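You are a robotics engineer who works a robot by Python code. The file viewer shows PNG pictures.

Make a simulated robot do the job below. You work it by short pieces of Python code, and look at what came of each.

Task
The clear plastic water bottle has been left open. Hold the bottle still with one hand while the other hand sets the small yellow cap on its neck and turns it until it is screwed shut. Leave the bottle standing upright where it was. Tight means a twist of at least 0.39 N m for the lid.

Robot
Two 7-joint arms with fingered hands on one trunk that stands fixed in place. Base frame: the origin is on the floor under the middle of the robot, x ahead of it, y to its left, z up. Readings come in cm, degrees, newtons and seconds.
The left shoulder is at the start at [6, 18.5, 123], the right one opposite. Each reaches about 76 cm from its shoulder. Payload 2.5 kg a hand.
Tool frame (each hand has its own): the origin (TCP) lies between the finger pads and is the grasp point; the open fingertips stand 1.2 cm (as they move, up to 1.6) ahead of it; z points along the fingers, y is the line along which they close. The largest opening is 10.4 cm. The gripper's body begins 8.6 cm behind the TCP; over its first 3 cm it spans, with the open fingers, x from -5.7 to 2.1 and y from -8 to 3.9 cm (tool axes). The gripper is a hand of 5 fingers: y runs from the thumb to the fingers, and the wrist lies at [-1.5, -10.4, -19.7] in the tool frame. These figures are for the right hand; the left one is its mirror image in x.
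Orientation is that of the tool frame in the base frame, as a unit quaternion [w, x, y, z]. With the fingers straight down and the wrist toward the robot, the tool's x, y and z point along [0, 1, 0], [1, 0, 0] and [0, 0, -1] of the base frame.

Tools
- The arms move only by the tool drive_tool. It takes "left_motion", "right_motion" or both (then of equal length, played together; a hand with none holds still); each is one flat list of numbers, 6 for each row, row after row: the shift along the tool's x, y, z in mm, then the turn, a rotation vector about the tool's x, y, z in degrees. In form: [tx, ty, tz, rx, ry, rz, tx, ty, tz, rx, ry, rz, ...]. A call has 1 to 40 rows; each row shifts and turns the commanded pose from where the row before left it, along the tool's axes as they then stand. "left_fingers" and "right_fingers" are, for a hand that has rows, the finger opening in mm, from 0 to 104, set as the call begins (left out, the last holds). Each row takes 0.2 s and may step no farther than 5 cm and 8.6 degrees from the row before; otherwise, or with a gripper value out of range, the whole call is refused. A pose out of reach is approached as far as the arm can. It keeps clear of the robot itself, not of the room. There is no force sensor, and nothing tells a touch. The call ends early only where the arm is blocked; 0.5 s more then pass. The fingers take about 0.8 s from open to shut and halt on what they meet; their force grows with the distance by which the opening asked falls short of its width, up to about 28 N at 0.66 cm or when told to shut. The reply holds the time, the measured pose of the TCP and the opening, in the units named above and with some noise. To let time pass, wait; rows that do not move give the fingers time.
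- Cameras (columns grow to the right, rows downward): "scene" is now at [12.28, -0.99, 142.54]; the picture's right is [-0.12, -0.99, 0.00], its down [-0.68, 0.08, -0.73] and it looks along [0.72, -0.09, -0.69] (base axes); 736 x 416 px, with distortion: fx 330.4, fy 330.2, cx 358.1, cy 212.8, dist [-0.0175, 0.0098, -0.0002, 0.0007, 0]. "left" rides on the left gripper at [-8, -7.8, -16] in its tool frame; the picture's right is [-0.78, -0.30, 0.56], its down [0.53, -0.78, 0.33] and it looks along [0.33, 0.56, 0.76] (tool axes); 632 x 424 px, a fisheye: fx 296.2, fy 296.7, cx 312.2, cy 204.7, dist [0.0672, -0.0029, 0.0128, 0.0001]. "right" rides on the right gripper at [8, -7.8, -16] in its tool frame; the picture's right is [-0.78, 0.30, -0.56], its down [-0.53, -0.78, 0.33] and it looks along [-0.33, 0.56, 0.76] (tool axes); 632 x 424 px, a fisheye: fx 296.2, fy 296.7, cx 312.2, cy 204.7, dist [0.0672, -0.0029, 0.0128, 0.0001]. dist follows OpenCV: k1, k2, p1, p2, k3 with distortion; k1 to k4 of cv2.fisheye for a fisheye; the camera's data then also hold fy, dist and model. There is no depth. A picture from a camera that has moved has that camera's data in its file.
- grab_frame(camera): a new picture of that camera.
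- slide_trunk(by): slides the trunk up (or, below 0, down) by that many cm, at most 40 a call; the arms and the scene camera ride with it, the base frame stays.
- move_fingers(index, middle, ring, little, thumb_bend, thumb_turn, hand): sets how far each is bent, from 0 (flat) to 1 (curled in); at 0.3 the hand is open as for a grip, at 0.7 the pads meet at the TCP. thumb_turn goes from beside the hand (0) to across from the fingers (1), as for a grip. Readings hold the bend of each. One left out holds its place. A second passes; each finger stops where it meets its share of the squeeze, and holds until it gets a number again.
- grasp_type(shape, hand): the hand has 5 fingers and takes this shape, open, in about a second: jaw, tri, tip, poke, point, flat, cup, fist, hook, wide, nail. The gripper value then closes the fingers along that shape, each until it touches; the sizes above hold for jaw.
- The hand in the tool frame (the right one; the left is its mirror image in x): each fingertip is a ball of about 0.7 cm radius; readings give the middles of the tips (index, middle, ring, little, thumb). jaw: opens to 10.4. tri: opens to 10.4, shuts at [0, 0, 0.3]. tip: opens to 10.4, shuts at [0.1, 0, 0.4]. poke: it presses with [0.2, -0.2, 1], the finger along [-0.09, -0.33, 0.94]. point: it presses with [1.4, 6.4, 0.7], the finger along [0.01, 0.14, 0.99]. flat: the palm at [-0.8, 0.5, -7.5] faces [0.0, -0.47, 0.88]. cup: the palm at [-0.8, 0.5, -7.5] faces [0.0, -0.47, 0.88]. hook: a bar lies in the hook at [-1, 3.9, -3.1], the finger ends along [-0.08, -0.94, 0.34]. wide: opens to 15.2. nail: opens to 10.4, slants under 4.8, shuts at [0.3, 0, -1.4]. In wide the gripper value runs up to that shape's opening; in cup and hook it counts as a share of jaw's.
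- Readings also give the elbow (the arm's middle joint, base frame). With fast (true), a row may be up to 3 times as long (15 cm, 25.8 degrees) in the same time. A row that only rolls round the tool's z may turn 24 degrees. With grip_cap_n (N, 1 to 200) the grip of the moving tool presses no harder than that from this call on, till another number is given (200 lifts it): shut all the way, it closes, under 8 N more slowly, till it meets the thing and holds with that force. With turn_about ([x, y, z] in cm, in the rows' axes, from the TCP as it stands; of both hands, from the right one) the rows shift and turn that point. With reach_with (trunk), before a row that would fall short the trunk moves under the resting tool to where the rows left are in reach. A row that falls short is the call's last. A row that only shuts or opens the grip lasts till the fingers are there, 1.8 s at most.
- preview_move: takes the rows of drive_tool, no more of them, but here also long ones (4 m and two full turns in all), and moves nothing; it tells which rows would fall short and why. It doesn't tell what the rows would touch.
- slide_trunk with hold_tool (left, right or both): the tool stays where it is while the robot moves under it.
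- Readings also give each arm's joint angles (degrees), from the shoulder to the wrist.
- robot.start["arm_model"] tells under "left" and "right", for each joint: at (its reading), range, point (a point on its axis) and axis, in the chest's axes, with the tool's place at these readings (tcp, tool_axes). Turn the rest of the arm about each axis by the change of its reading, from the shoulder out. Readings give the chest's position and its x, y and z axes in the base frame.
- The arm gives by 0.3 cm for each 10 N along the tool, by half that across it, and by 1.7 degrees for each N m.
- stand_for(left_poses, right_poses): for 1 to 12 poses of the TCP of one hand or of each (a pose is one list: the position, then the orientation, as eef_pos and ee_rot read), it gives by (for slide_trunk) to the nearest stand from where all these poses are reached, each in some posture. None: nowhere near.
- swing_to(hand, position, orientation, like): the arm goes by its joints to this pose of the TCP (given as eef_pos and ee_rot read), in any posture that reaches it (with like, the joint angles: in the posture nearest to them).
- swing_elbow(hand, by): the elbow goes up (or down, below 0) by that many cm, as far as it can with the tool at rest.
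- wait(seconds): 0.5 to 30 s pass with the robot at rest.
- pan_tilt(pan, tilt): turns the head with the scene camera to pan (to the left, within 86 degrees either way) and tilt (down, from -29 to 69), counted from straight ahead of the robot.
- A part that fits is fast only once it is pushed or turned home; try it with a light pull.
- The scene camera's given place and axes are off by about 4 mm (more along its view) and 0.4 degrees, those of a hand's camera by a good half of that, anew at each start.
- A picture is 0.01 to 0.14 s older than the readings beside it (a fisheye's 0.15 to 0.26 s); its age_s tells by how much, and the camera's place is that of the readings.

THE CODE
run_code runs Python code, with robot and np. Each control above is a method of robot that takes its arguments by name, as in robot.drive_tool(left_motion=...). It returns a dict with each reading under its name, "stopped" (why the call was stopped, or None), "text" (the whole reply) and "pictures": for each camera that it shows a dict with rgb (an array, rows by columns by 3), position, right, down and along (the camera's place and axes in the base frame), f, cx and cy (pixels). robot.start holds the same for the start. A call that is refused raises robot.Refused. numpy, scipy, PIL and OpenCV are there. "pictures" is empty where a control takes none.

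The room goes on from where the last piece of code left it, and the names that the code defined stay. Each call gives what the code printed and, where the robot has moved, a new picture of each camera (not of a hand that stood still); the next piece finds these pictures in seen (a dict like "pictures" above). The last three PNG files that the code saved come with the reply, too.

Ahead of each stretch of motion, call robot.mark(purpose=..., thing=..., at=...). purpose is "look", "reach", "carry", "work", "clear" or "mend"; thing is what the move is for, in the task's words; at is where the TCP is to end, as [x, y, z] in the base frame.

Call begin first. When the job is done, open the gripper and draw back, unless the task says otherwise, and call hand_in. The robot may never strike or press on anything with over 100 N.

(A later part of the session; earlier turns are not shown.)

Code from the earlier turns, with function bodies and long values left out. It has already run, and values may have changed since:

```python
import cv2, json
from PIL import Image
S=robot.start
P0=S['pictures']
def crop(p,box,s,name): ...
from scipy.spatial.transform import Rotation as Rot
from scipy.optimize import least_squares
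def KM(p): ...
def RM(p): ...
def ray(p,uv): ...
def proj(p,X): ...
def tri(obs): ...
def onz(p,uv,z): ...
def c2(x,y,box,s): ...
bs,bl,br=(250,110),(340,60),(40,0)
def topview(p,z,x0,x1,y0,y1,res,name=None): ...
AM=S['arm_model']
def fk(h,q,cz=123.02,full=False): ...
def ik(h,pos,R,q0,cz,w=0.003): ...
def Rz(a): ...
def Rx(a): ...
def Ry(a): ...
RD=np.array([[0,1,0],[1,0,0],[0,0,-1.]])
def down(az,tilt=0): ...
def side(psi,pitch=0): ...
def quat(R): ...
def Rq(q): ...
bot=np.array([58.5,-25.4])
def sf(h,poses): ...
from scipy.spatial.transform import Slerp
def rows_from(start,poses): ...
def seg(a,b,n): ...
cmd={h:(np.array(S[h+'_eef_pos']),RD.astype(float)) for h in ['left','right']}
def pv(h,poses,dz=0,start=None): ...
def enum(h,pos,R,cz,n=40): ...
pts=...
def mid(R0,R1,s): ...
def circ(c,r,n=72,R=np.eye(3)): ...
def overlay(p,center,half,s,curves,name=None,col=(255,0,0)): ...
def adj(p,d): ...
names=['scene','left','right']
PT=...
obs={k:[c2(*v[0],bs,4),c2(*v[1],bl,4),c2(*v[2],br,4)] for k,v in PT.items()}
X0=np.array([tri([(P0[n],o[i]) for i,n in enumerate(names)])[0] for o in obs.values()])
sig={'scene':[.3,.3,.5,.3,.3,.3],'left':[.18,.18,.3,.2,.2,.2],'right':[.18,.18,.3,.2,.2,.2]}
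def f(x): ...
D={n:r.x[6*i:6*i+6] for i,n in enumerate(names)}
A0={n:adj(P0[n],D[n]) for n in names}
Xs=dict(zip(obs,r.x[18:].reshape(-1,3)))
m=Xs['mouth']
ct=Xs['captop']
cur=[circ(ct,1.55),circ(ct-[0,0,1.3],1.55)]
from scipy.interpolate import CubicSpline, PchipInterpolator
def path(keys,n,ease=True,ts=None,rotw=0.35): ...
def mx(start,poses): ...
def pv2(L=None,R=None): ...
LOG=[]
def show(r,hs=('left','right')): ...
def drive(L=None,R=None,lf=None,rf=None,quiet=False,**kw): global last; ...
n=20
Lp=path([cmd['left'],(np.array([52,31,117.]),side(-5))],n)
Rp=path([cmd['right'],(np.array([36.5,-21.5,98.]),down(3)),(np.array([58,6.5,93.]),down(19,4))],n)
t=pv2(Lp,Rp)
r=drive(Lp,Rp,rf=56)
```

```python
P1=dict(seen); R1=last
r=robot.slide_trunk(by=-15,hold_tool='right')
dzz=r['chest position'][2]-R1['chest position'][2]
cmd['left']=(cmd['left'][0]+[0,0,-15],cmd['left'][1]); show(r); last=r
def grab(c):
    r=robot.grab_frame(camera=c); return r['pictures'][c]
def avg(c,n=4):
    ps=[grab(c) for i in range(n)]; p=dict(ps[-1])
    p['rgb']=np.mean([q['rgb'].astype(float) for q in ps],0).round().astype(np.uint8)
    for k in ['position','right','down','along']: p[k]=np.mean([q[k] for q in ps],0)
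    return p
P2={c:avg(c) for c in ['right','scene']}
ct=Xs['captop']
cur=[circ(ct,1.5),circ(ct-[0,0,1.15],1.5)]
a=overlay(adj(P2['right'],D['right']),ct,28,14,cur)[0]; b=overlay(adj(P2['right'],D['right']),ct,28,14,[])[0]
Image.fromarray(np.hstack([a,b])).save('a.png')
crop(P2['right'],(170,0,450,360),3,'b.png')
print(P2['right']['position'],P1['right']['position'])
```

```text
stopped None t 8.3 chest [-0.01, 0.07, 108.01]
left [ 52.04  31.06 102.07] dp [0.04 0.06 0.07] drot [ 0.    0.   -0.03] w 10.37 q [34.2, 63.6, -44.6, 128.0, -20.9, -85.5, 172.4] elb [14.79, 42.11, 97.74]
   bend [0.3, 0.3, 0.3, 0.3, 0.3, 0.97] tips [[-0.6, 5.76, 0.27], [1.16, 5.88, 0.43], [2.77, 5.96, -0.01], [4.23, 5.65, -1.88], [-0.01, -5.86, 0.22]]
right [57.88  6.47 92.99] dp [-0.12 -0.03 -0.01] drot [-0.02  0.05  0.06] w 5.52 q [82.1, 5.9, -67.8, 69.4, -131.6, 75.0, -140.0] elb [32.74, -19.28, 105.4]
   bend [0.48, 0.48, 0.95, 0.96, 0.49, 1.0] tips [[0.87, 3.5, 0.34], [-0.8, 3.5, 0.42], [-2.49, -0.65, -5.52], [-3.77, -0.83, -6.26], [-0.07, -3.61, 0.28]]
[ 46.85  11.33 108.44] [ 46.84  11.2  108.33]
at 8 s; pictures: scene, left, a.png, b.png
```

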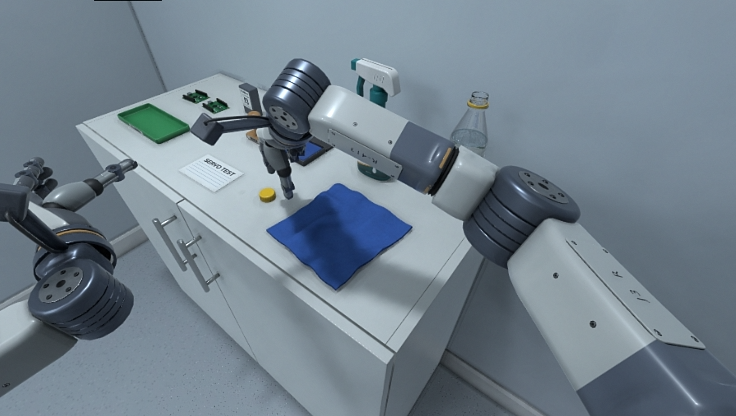

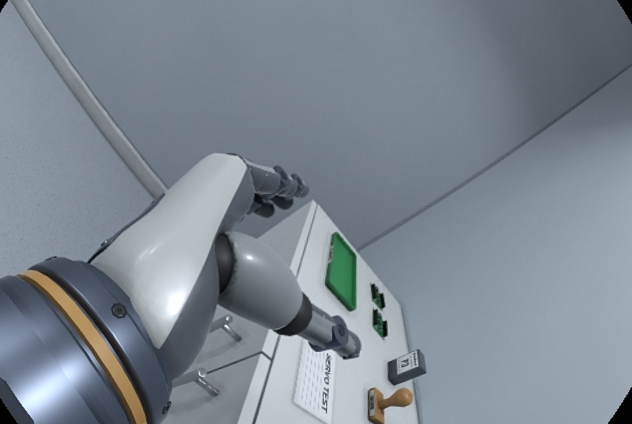

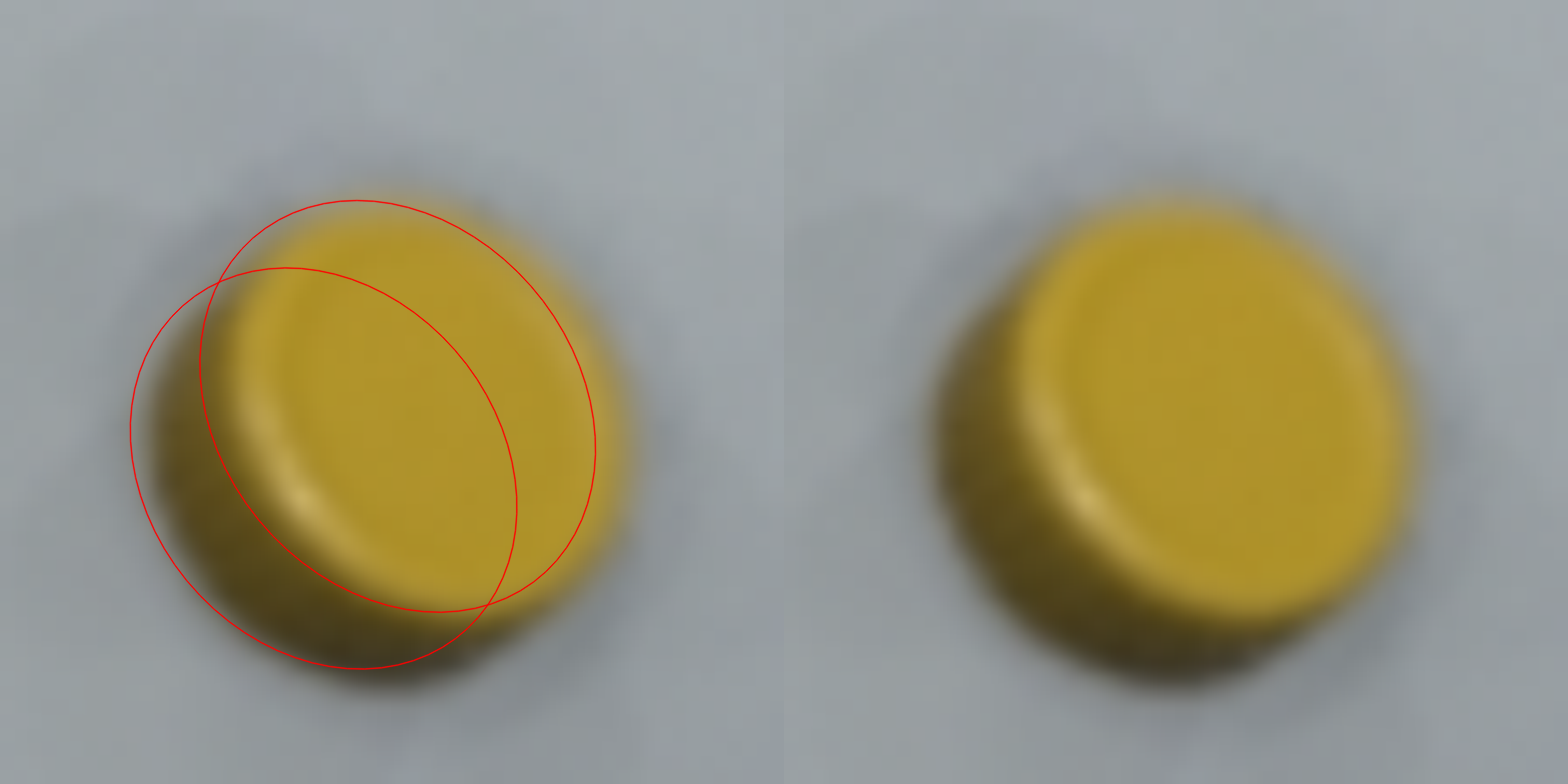

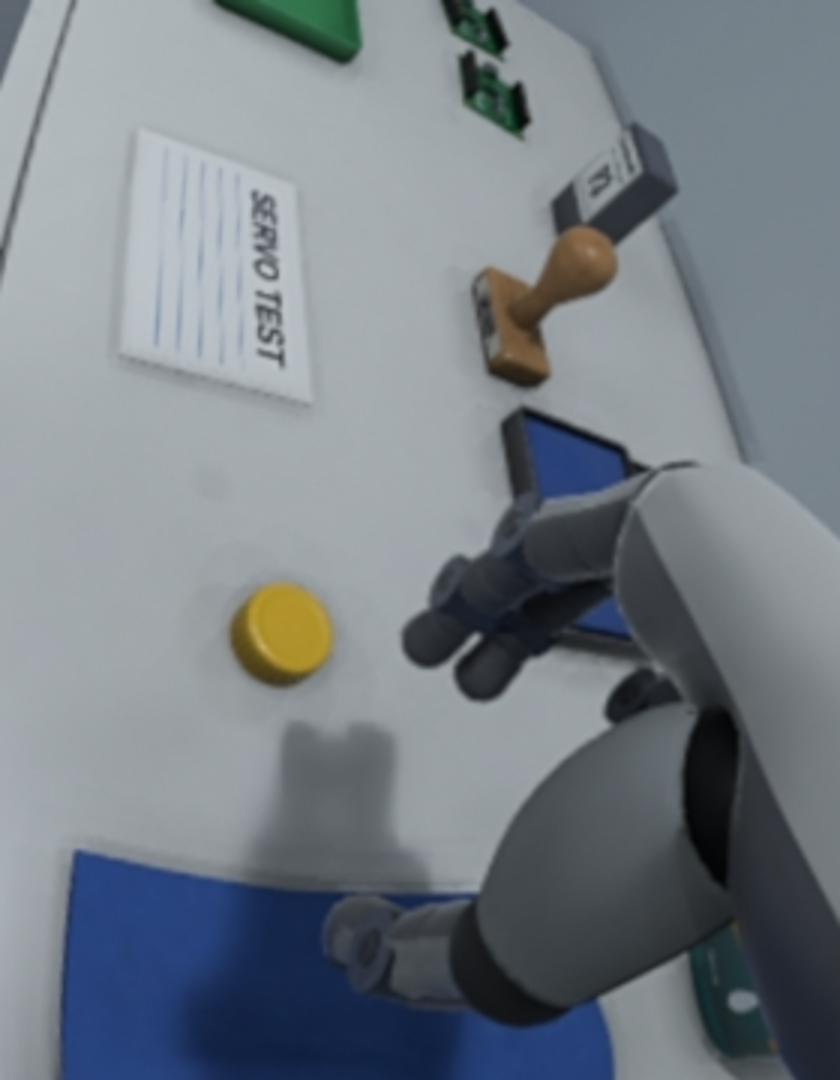

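```python
P2['left']=avg('left')
views={'s0':('scene',P0['scene']),'l0':('left',P0['left']),'r0':('right',P0['right']),'s2':('scene',P2['scene']),'r2':('right',P2['right']),'l2':('left',P2['left'])}
pr=adj(P2['right'],D['right'])
feat={k:onz(pr,c2(*uv,(170,0),3),84.65) for k,uv in {'c1':(140,129),'c2':(296,186),'c3':(312,403),'c4':(120,354),'clothSW':(76,851)}.items()}
feat['cornerBR']=Xs['cornerBR']; feat['clothSE']=Xs['clothSE']
print(feat)
tiles=[];ORG={}
for k,X in feat.items():
    row=[]
    for vn,(c,p) in views.items():
        q=adj(p,D[c]); uv=proj(q,X)[0]
        if not(0<uv[0]<p['rgb'].shape[1] and 0<uv[1]<p['rgb'].shape[0]): row.append(np.zeros((192,192,3),np.uint8)); continue
        im,o=overlay(q,X,8,12,[]); g=im.astype(float); g=(g-g.min())/(g.max()-g.min()+1e-6)*255; im=g.astype(np.uint8)
        cv2.circle(im,tuple(np.round((uv-o+.5)*12-.5).astype(int)),2,(255,0,0),-1); cv2.putText(im,k+' '+vn,(2,12),0,.45,(255,0,0),1); ORG[k,vn]=o; row.append(im)
    tiles.append(np.hstack(row))
Image.fromarray(np.vstack(tiles)).save('a.png')
```

```text
{'c1': array([75.46, 31.3 , 84.65]), 'c2': array([81.19, 26.  , 84.65]), 'c3': array([72.22, 16.56, 84.65]), 'c4': array([66.5 , 21.81, 84.65]), 'clothSW': array([54.09, 10.2 , 84.65]), 'cornerBR': array([ 60.49, -38.59,  84.58]), 'clothSE': array([40.07, -1.04, 85.17])}
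at 8 s; pictures: a.png
```

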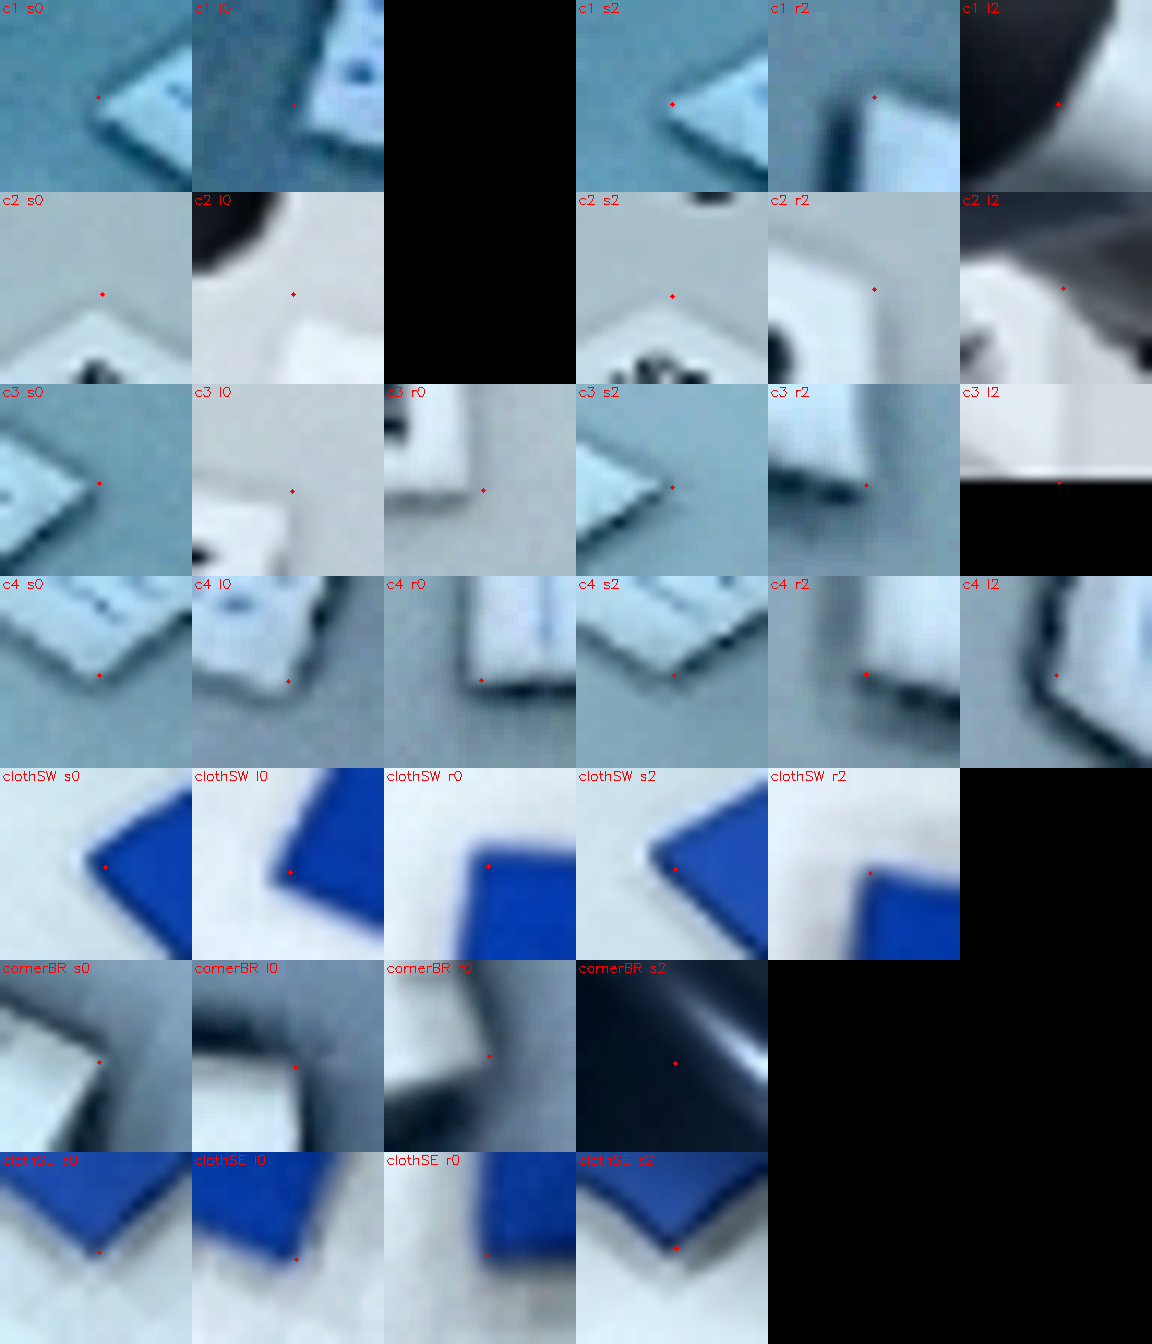

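```python
tl={'c1':{'s0':(94,117),'l0':(110,128),'s2':(92,107),'r2':(98,90)},
'c2':{'s0':(97,114),'l0':(101,128),'s2':(96,113),'r2':(104,86)},
'c3':{'s0':(94,102),'l0':(100,121),'r0':(86,109),'s2':(88,102),'r2':(98,102)},
'c4':{'s0':(97,110),'l0':(99,124),'r0':(88,106),'s2':(92,104),'r2':(97,98),'l2':(88,112)},
'clothSW':{'s0':(84,92),'l0':(76,114),'r0':(88,78),'s2':(71,85),'r2':(95,98)},
'cornerBR':{'s0':(106,96),'l0':(106,102),'r0':(105,98)},
'clothSE':{'s0':(96,107),'l0':(100,118),'r0':(94,114),'s2':(96,103)}}
OB={k:{vn:c2(*uv,ORG[k,vn],12) for vn,uv in v.items()} for k,v in tl.items()}
for k in ['mouth','clothNE','inkSE']: OB[k]=dict(zip(['s0','l0','r0'],obs[k]))
OB['captop']={}
for vn,n,uv in [('s0','scene',(216,228)),('l0','left',(228,229)),('r0','right',(232,222))]:
    OB['captop'][vn]=c2(*uv,overlay(A0[n],ct,14,16,[])[1],16)
OB['captop']['r2']=c2(424,408,overlay(pr,ct,28,14,[])[1],14)
def nomcam(h):
    s=1 if h=='right' else -1
    return np.array([8.*s,-7.8,-16])
def toolcam(h):
    p=P0[h]; q=dict(p); R=RD.T@RM(p); q['position']=RD.T@(np.array(p['position'])-np.array(S[h+'_eef_pos'])); q['right'],q['down'],q['along']=R.T; return q
TC={h:toolcam(h) for h in ['left','right']}; print({h:TC[h]['position'] for h in TC})
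print([ (RD.T@(np.array(P0[h]['position'])-AM[h]['tcp']-np.array([0,0,123.02]))) for h in TC])
tipobs=[('right',[0.87,3.5,0.34],c2(428,641,(170,0),3)),('right',[-0.8,3.5,0.42],c2(481,675,(170,0),3))]
def BA(usetips=True):
    keys=list(OB); vs=list(views)
    X0=np.array([tri([(views[vn][1],uv) for vn,uv in OB[k].items()])[0] for k in keys])
    def f(x):
        Dd={n:x[6*i:6*i+6] for i,n in enumerate(names)}; V=x[18:18+6*len(vs)].reshape(-1,6); X=x[18+6*len(vs):].reshape(-1,3)
        r=[Dd[n]/sig[n] for n in names]+[(V/[.03,.03,.03,.04,.04,.04]).ravel()]
        for j,vn in enumerate(vs):
            c,p=views[vn]; q=adj(p,Dd[c]+V[j]); ii=[i for i,k in enumerate(keys) if vn in OB[k]]
            if ii: r.append(((proj(q,X[ii])-np.array([OB[keys[i]][vn] for i in ii]))/.4).ravel())
        zs=np.array([X[keys.index(k),2] for k in ['c1','c2','c3','c4','cornerBR']])-[.04,.04,.04,.04,0]; r.append((zs-zs.mean())/.04)
        if usetips:
            for h,T,uv in tipobs: r.append((proj(adj(TC[h],Dd[h]),T)[0]-uv)/1.0)
        return np.concatenate(r)
    r=least_squares(f,np.r_[np.zeros(18+6*len(vs)),X0.ravel()],loss='soft_l1')
    sd=np.sqrt(np.diag(np.linalg.inv(r.jac.T@r.jac)))
    return {n:r.x[6*i:6*i+6] for i,n in enumerate(names)},dict(zip(keys,r.x[18+6*len(vs):].reshape(-1,3))),dict(zip(keys,sd[18+6*len(vs):].reshape(-1,3))),r.cost
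for ut in [False,True]:
    D2,X2,sd,c=BA(ut); print(D2,c); [print(k,X2[k],sd[k]) for k in X2]
    print([proj(adj(TC[h],D2[h]),T)[0]-uv for h,T,uv in tipobs])
ct=X2['captop']; cur=[circ(ct,1.5),circ(ct-[0,0,1.2],1.5)]
Image.fromarray(np.hstack([overlay(adj(P2[c],D2[c]),ct,h,s,cur)[0] for c,h,s in [('right',28,14),('scene',14,28)]])).save('a.png')
```

```text
{'left': array([ -7.96,  -7.77, -16.02]), 'right': array([  8.17,  -7.86, -15.85])}
[array([ -7.99,  -7.77, -15.97]), array([  8.13,  -7.83, -15.77])]
{'scene': array([ 0.16,  0.19, -0.33, -0.16, -0.05,  0.1 ]), 'left': array([ 0.16,  0.06, -0.11, -0.11,  0.04,  0.13]), 'right': array([-0.19, -0.05,  0.14,  0.17, -0.05,  0.06])} 15.145613485144981
c1 [74.49 30.97 85.14] [0.3  0.18 0.2 ]
c2 [80.15 25.81 85.13] [0.33 0.17 0.2 ]
c3 [71.46 16.5  85.12] [0.27 0.13 0.2 ]
c4 [65.81 21.63 85.12] [0.25 0.13 0.2 ]
clothSW [53.77 10.42 85.29] [0.2  0.12 0.19]
cornerBR [ 60.05 -38.27  85.09] [0.27 0.21 0.2 ]
clothSE [39.78 -0.97 85.37] [0.19 0.13 0.24]
mouth [ 58.07 -25.25 105.93] [0.24 0.14 0.21]
clothNE [ 51.12 -15.29  85.44] [0.23 0.13 0.28]
inkSE [72.68  3.7  85.15] [0.38 0.16 0.41]
captop [63.22 10.86 85.91] [0.24 0.13 0.22]
[array([ 2.61, -1.2 ]), array([ 2.02, -0.14])]
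{'scene': array([ 0.24,  0.14, -0.36, -0.12, -0.06,  0.09]), 'left': array([ 0.22,  0.03, -0.19, -0.04, -0.02,  0.06]), 'right': array([-0.06, -0.08,  0.14,  0.16, -0.03,  0.05])} 16.446118363468237
c1 [74.66 30.98 85.12] [0.25 0.13 0.18]
c2 [80.33 25.81 85.12] [0.27 0.12 0.18]
c3 [71.62 16.47 85.11] [0.21 0.08 0.18]
c4 [65.95 21.61 85.1 ] [0.2  0.09 0.18]
clothSW [53.86 10.35 85.3 ] [0.13 0.06 0.17]
cornerBR [ 60.19 -38.42  85.07] [0.19 0.17 0.18]
clothSE [39.86 -1.05 85.37] [0.13 0.09 0.21]
mouth [ 58.13 -25.34 106.01] [0.19 0.11 0.2 ]
clothNE [ 51.22 -15.39  85.46] [0.16 0.09 0.26]
inkSE [72.82  3.64 85.15] [0.35 0.11 0.41]
captop [63.33 10.8  85.93] [0.18 0.07 0.2 ]
[array([ 0.71, -0.75]), array([0.18, 0.3 ])]
at 8 s; pictures: a.png
```

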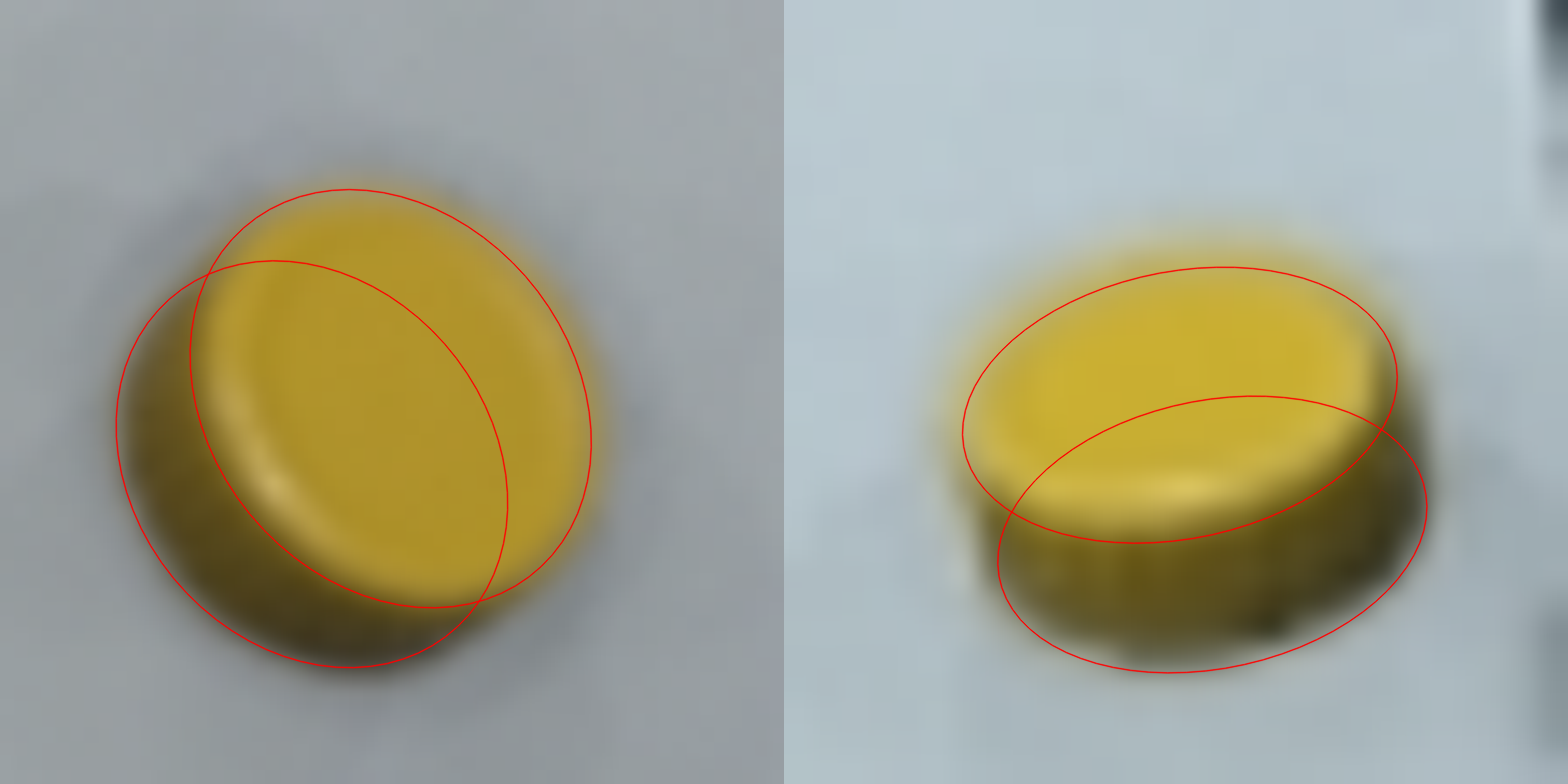

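```python
D=D2
Rg=down(19,3)
capc=np.array([63.3,10.8,85.65])
pg=capc-Rg@np.array([0.03,0.05,0.35]); print(pg)
Rp=path([cmd['right'],(pg+[-.8,-.6,3.2],Rg),(pg+[0,0,1.0],Rg)],7)
t=pv2(None,Rp+[(pg+[0,0,-.2],Rg)]); print(t)
assert 'every row' in t
r=drive(None,Rp)
P3={c:avg(c) for c in ['right','scene']}
ct=np.array([63.3,10.8,86.05]); cur=[circ(ct,1.5),circ(ct-[0,0,1.2],1.5)]
pp=np.array(r['right_eef_pos']); RR=Rq(r['right_ee_rot']); tips=[pp+RR@np.array(t) for t in r['right_fingertips']]; print(np.array(tips))
cur+= [t[None] for t in tips]
Image.fromarray(np.hstack([overlay(adj(P3[c],D[c]),ct,h,s,cur)[0] for c,h,s in [('right',80,5),('scene',40,10)]])).save('a.png')
```

```text
[63.25 10.75 86.  ]
every row is in reach
right fingertips at the last pose, as now bent (base frame): [[66.2, 12.7, 85.6], [66.7, 11.1, 85.6], [63.0, 8.0, 91.2], [63.3, 6.8, 91.9], [59.8, 9.5, 85.3]]
stopped None t 10.4 chest [-0.03, -0.04, 108.28]
right [63.11 10.63 87.04] dp [-0.14 -0.12  0.04] drot [ 0.13 -0.35  0.06] w 5.52 q [84.5, -14.6, -77.8, 26.2, -121.0, 53.9, -153.9] elb [31.3, -9.86, 106.11]
   bend [0.48, 0.48, 0.95, 0.96, 0.49, 1.0] tips [[0.87, 3.5, 0.34], [-0.8, 3.5, 0.42], [-2.49, -0.65, -5.52], [-3.77, -0.83, -6.26], [-0.07, -3.61, 0.28]]
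[[66.15 12.6  86.91]
 [66.7  11.02 86.83]
 [63.    7.96 92.51]
 [63.21  6.67 93.24]
 [59.74  9.39 86.55]]
at 10 s; pictures: scene, right, a.png
```

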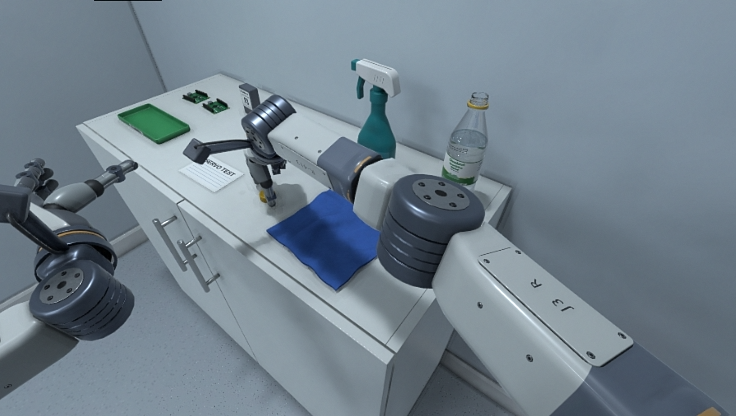

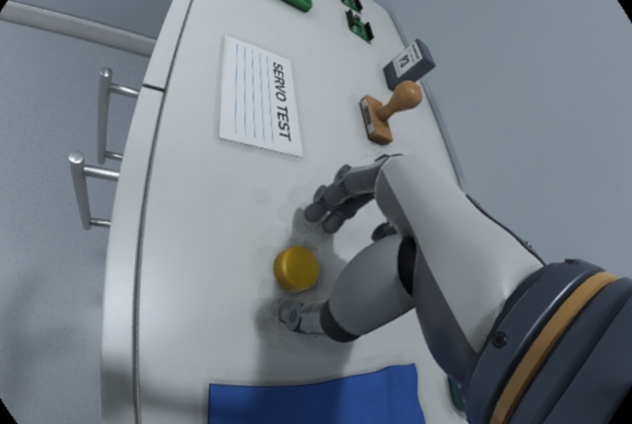

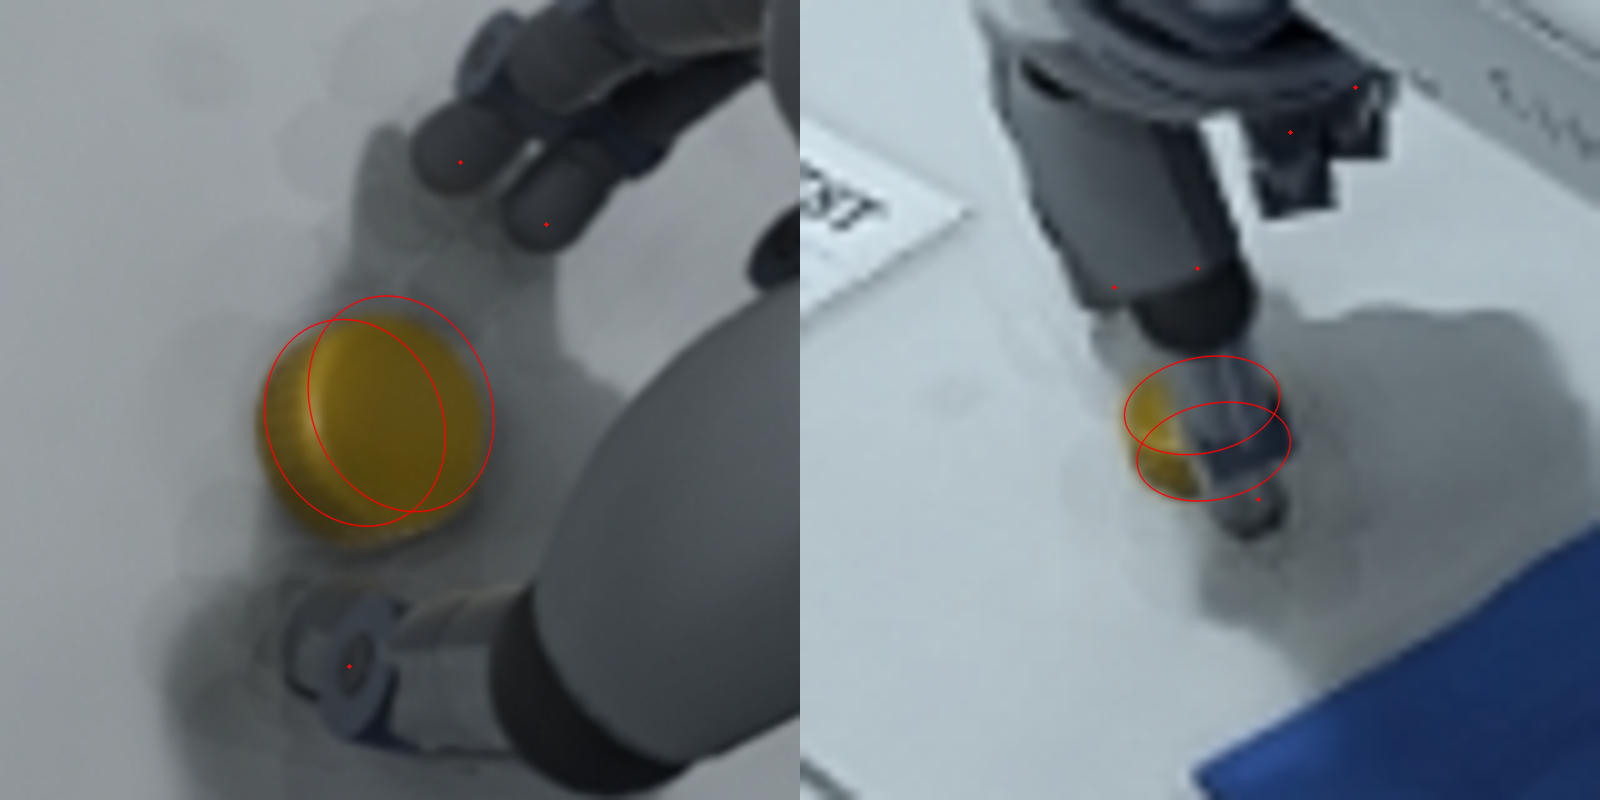

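```python
r=robot.grab_frame(camera='right'); print(r['text']); print([k for k in r])
for i in range(4):
    p=grab('right'); print(p['position'],np.array(p['along']).round(4).tolist(),p['age_s'])
print(P3['right']['position'], seen['right']['position'])
P3={c:avg(c) for c in ['right','scene']}
def toolpose(h,p):
    R=RM(p)@RM(TC[h]).T; return np.array(p['position'])-R@TC[h]['position'],R
pp,RR=toolpose('right',P3['right']); print(pp,np.degrees(Rot.from_matrix(RR@Rg.T).as_rotvec()))
tips=[pp+RR@np.array(t) for t in last['right_fingertips']]
cur=[circ(ct,1.5),circ(ct-[0,0,1.2],1.5)]+[t[None] for t in tips]
Image.fromarray(np.hstack([overlay(adj(P3[c],D[c]),ct,h,s,cur)[0] for c,h,s in [('right',80,5),('scene',40,10)]])).save('a.png')
```

```text
taken
['stopped', 'text', 'taken', 'pictures']
[ 52.24  15.56 102.47] [0.6743, -0.1189, -0.7288] 0.238
[ 52.24  15.56 102.47] [0.6743, -0.1189, -0.7288] 0.238
[ 52.24  15.56 102.47] [0.6743, -0.1189, -0.7288] 0.238
[ 52.24  15.56 102.47] [0.6743, -0.1189, -0.7288] 0.238
[ 52.24  15.56 102.47] [ 52.24  15.56 102.47]
[63.19 10.77 87.08] [ 0.19 -0.23  0.3 ]
at 10 s; pictures: a.png
```

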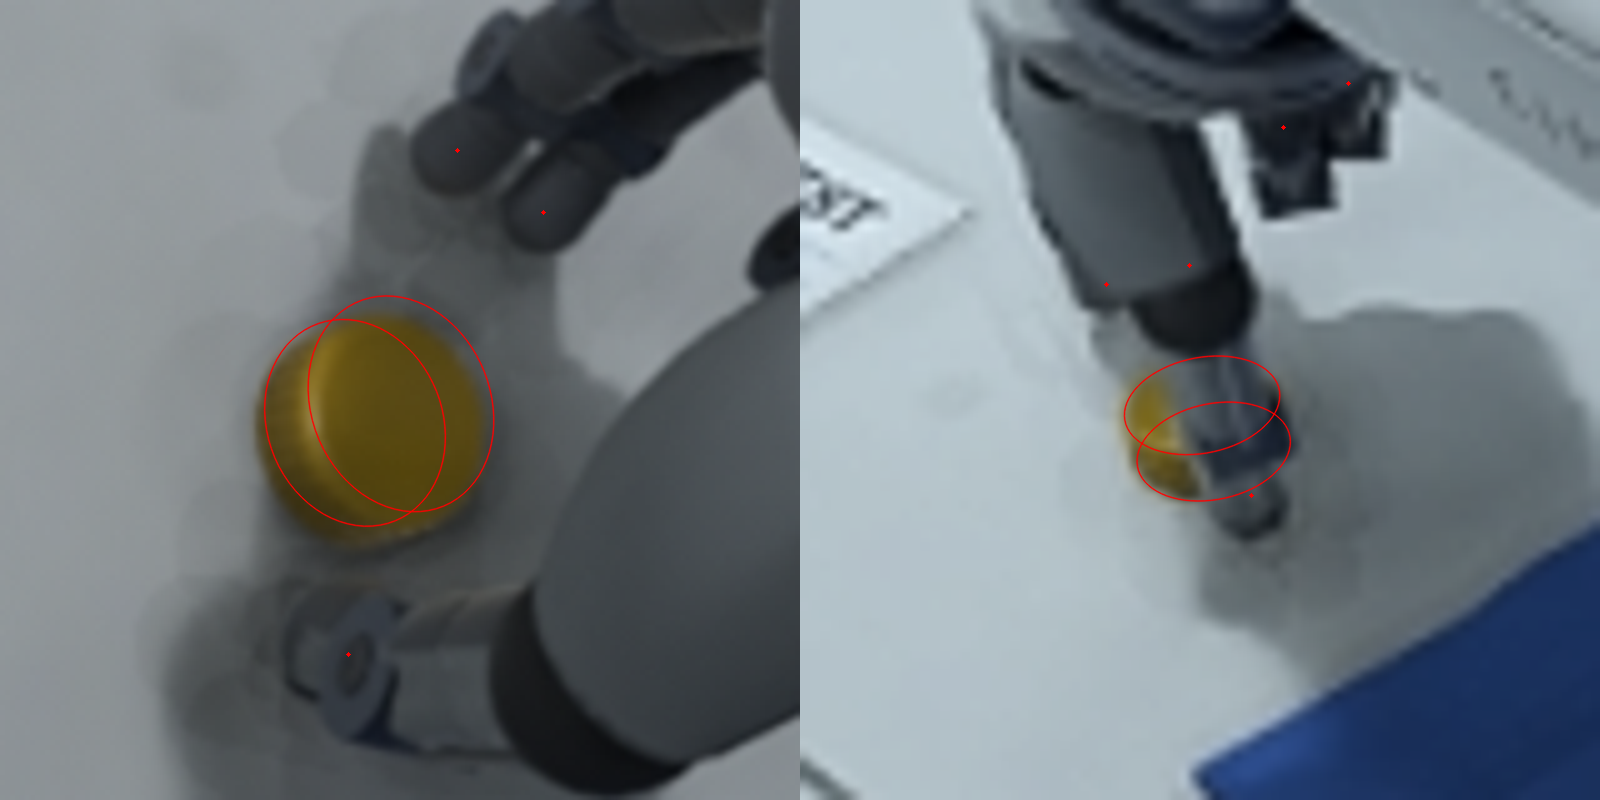

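```python
r=robot.wait(seconds=0.5); show(r,['right']); last=r
P3b={c:avg(c) for c in ['right','scene']}
print(P3b['right']['position'],P3b['right']['along'])
pp,RR=toolpose('right',P3b['right']); print(pp,np.degrees(Rot.from_matrix(RR@Rg.T).as_rotvec()))
tips=[pp+RR@np.array(t) for t in last['right_fingertips']]
cur=[circ(ct,1.5),circ(ct-[0,0,1.2],1.5)]+[t[None] for t in tips]
Image.fromarray(np.hstack([overlay(adj(P3b[c],D[c]),ct,h,s,cur)[0] for c,h,s in [('right',80,5),('scene',40,10)]])).save('a.png')
def camintool(h,p,r):
    R=Rq(r[h+'_ee_rot']); return R.T@(np.array(p['position'])-r[h+'_eef_pos']), np.degrees(Rot.from_matrix(R.T@RM(p)@RM(TC[h]).T).as_rotvec())
print(camintool('right',P3b['right'],r),camintool('right',P1['right'],R1),camintool('right',P3['right'],LOG[-1]))
```

```text
stopped None t 10.9 chest [-0.05, -0.05, 108.3]
right [63.1  10.6  87.01] dp [-0.15 -0.15  0.01] drot [ 0.04 -0.28  0.06] w 5.52 q [84.5, -14.6, -77.8, 26.2, -121.1, 53.9, -153.9] elb [31.3, -9.86, 106.11]
   bend [0.48, 0.48, 0.95, 0.96, 0.49, 1.0] tips [[0.87, 3.5, 0.34], [-0.8, 3.5, 0.42], [-2.49, -0.65, -5.52], [-3.77, -0.83, -6.26], [-0.07, -3.61, 0.28]]
[ 52.23  15.53 102.45] [ 0.67 -0.12 -0.73]
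[63.17 10.73 87.06] [ 0.18 -0.2   0.26]
(array([  8.19,  -7.77, -15.92]), array([ 0.03,  0.17, -0.2 ])) (array([  8.08,  -7.88, -16.  ]), array([ 0.07,  0.19, -0.11])) (array([  8.21,  -7.74, -15.91]), array([ 0.09,  0.11, -0.23]))
at 11 s; pictures: scene, a.png
```

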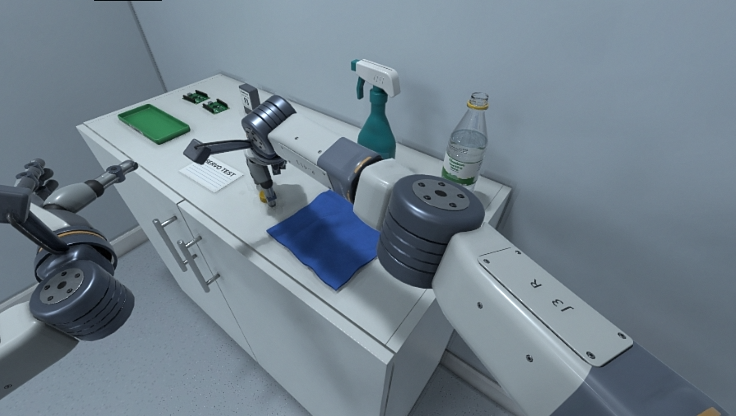

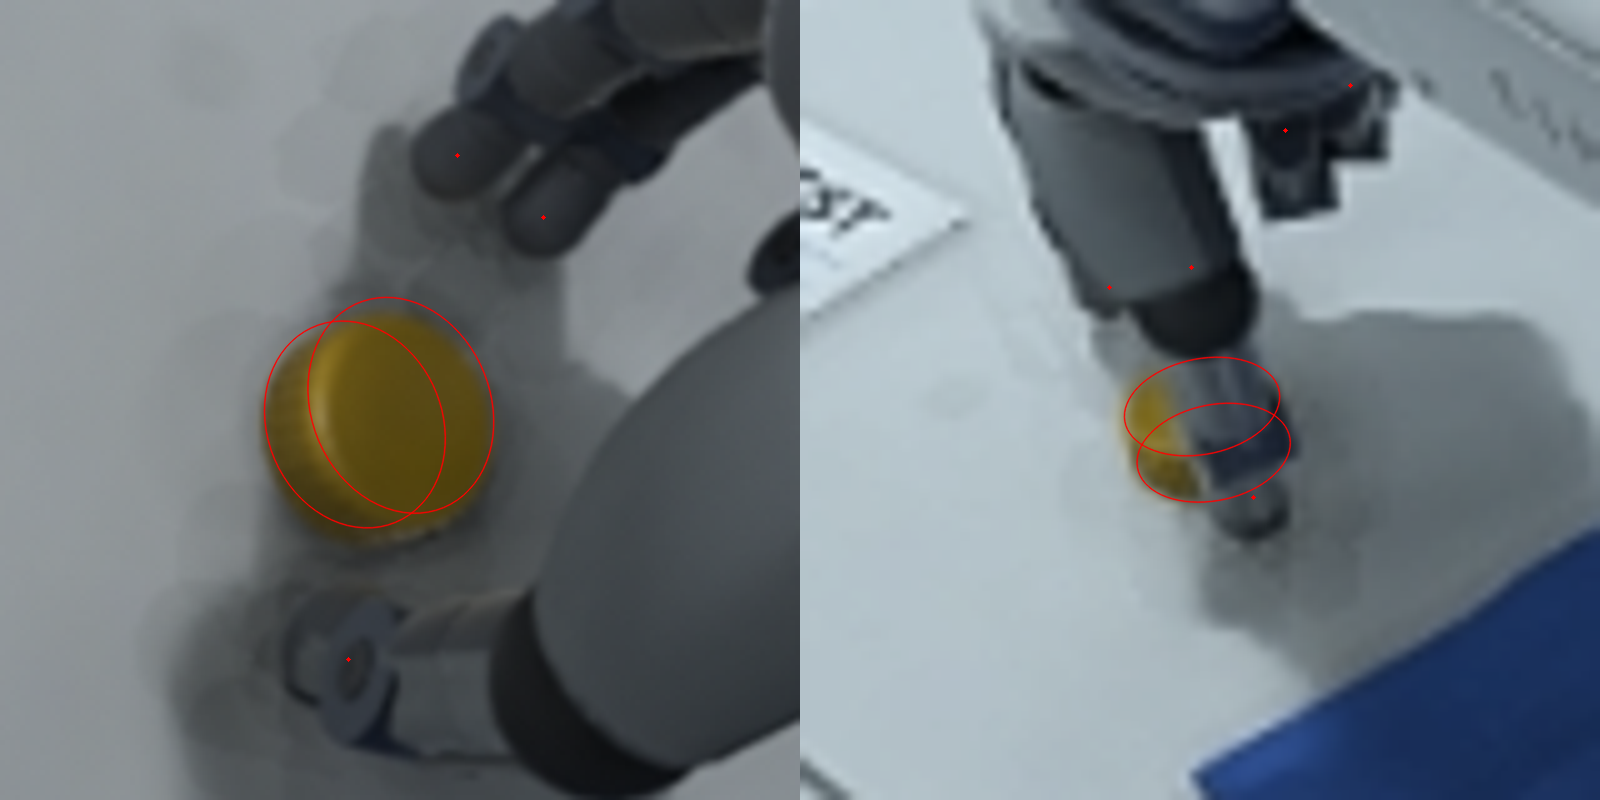

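```python
pr=adj(P3b['right'],D['right']); o=overlay(pr,ct,80,5,[])[1]
Xc=onz(pr,c2(403,420,o,5),86.05); print(Xc)
ct_tool=RR.T@(Xc-[0,0,.4]-pp); print('cap mid in tool',ct_tool)
want=np.array([0.03,0.05,0.35]); dv=RR@(ct_tool-want); print(dv)
tgt=cmd['right'][0]+np.r_[dv[:2],-1.05]
r=drive(None,seg(cmd['right'],(tgt,Rg),3)+[(tgt,Rg)])
P4={c:avg(c,2) for c in ['right','scene']}
pp,RR=toolpose('right',P4['right']); print(pp)
tips=[pp+RR@np.array(t) for t in last['right_fingertips']]; print(np.array(tips))
cur=[circ(Xc,1.5),circ(Xc-[0,0,1.2],1.5)]+[t[None] for t in tips]
Image.fromarray(np.hstack([overlay(adj(P4[c],D[c]),ct,h,s,cur)[0] for c,h,s in [('right',80,5),('scene',40,10)]])).save('a.png')
```

```text
[63.1  10.66 86.05]
cap mid in tool [-0.04 -0.17  1.4 ]
[-0.12 -0.12 -1.06]
stopped None t 11.9 chest [0.08, -0.08, 108.33]
right [62.81 10.53 86.37] dp [-0.31 -0.1   0.42] drot [ 0.2  -0.25  0.06] w 5.44 q [83.6, -14.0, -78.3, 27.2, -121.4, 53.5, -153.1] elb [31.64, -10.18, 105.71]
   bend [0.48, 0.48, 0.95, 0.96, 0.5, 1.0] tips [[0.87, 3.5, 0.34], [-0.8, 3.5, 0.42], [-2.49, -0.65, -5.52], [-3.77, -0.83, -6.26], [0.04, -3.48, 0.32]]
[63.07 10.63 86.5 ]
[[66.1  12.61 86.36]
 [66.65 11.04 86.28]
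 [62.98  7.94 91.96]
 [63.19  6.65 92.68]
 [59.79  9.53 85.98]]
at 12 s; pictures: scene, right, a.png
```

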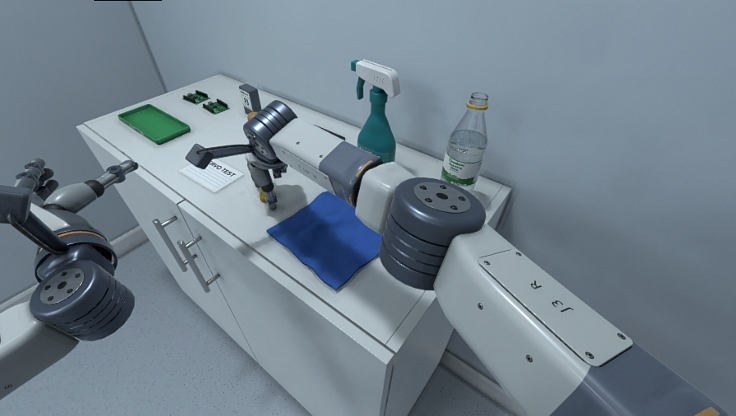

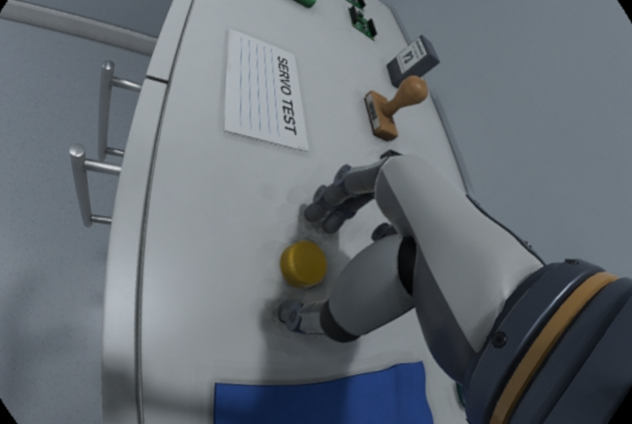

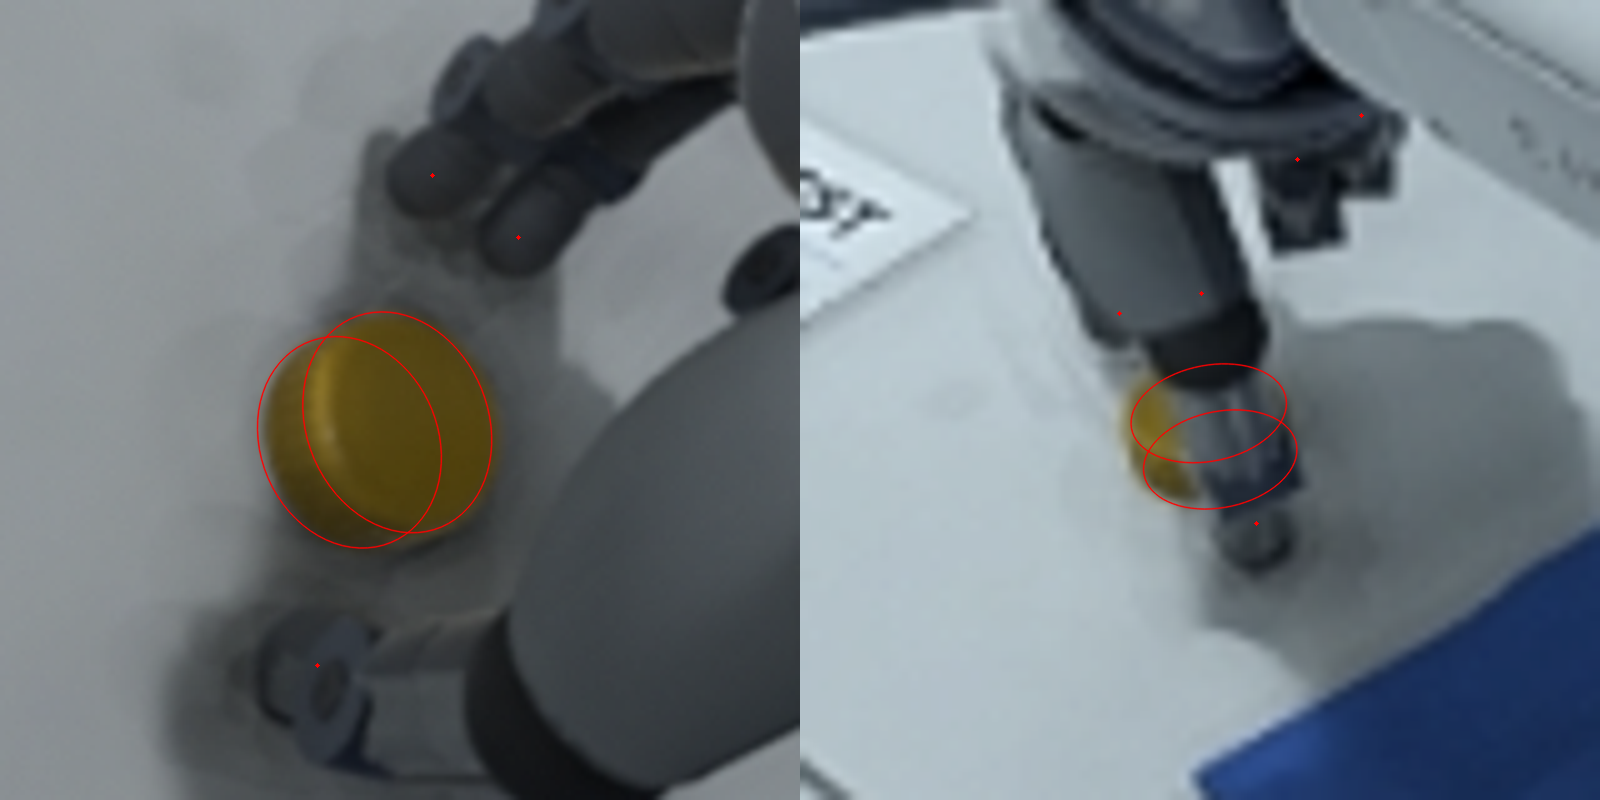

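```python
o=overlay(adj(P4['right'],D['right']),ct,80,5,[])[1]
tc=adj(TC['right'],D['right'])
Rr=Rq(last['right_ee_rot']); upv=Rr.T@[0,0,1.]
thumb=np.array(last['right_fingertips'][4]); 
oo,dd=ray(tc,c2(407,428,o,5)); h=upv@thumb-0.7+1.18
Xt=oo+dd*(h-upv@oo)/(upv@dd); print('cap top in tool',Xt)
Xw=np.array(last['right_eef_pos'])+Rr@Xt; print('cap top in reading frame',Xw)
for tilt in [1,1.5,2,2.5]:
    R_=down(19,tilt); p_=np.r_[Xw[:2],85.9]-R_@np.array([0.03,0.05,0.35])+[.15,.12,0]; p_[2]=86.22+.03*tilt
    print(tilt,p_,pv2(None,seg(cmd['right'],(p_,R_),2)).split('\n')[0][:200])
```

```text
cap top in tool [ 0.1  -0.23  0.03]
cap top in reading frame [62.56 10.55 86.33]
1 [62.67 10.62 86.25] every row is in reach
1.5 [62.66 10.62 86.27] every row is in reach
2 [62.66 10.62 86.28] every row is in reach
2.5 [62.66 10.62 86.3 ] every row is in reach
at 12 s; pictures: scene
```

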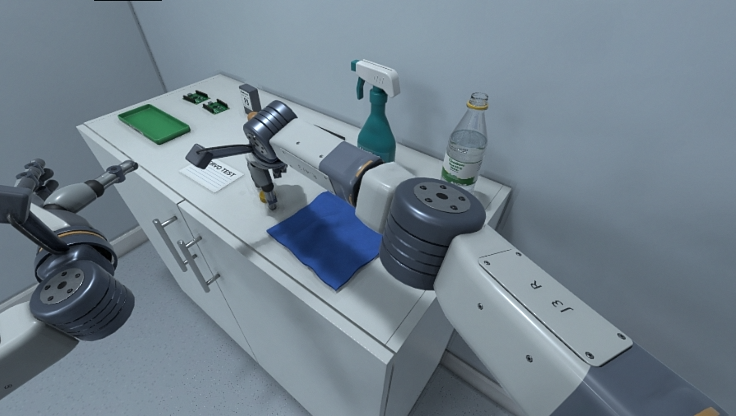

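```python
Rg=down(19,1.0); pg=np.array([62.8,10.62,86.3])
r=drive(None,seg(cmd['right'],(pg,Rg),2))
r=drive(None,[(pg,Rg)]*4,rf=0,grip_cap_n=12)
P5={c:avg(c,2) for c in ['right','scene']}
def tooloverlay(h,p,center,half,s,curves,name=None):
    q=adj(TC[h],D[h]); q['rgb']=p['rgb']; return overlay(q,center,half,s,curves,name)
tipsT=[np.array(t)[None] for t in last['right_fingertips']]
a=tooloverlay('right',P5['right'],[0,0,0],50,8,tipsT)[0]
b=overlay(adj(P5['scene'],D['scene']),ct,40,10,[])[0]
Image.fromarray(np.hstack([a,b])).save('a.png')
```

```text
stopped None t 12.8 chest [0.13, -0.07, 108.31]
right [62.5  10.62 86.28] dp [-0.3   0.   -0.02] drot [0.06 0.11 0.13] w 5.69 q [84.5, -17.3, -77.0, 20.8, -119.1, 54.6, -157.4] elb [31.1, -8.63, 106.16]
   bend [0.48, 0.48, 0.95, 0.96, 0.48, 1.0] tips [[0.87, 3.5, 0.34], [-0.8, 3.5, 0.42], [-2.49, -0.65, -5.52], [-3.77, -0.83, -6.26], [0.0, -3.71, 0.27]]
stopped None t 15.3 chest [0.13, -0.07, 108.31]
right [62.52 10.62 86.29] dp [-0.28  0.   -0.01] drot [0.06 0.11 0.13] w 2.37 q [84.5, -17.3, -77.0, 20.9, -119.1, 54.5, -157.4] elb [31.1, -8.63, 106.16]
   bend [0.63, 0.63, 1.0, 1.0, 0.59, 1.0] tips [[0.94, 1.57, 0.42], [-0.99, 1.71, 0.29], [-2.47, -0.67, -6.36], [-3.57, -0.83, -6.83], [0.07, -2.18, 0.29]]
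at 15 s; pictures: scene, right, a.png
```

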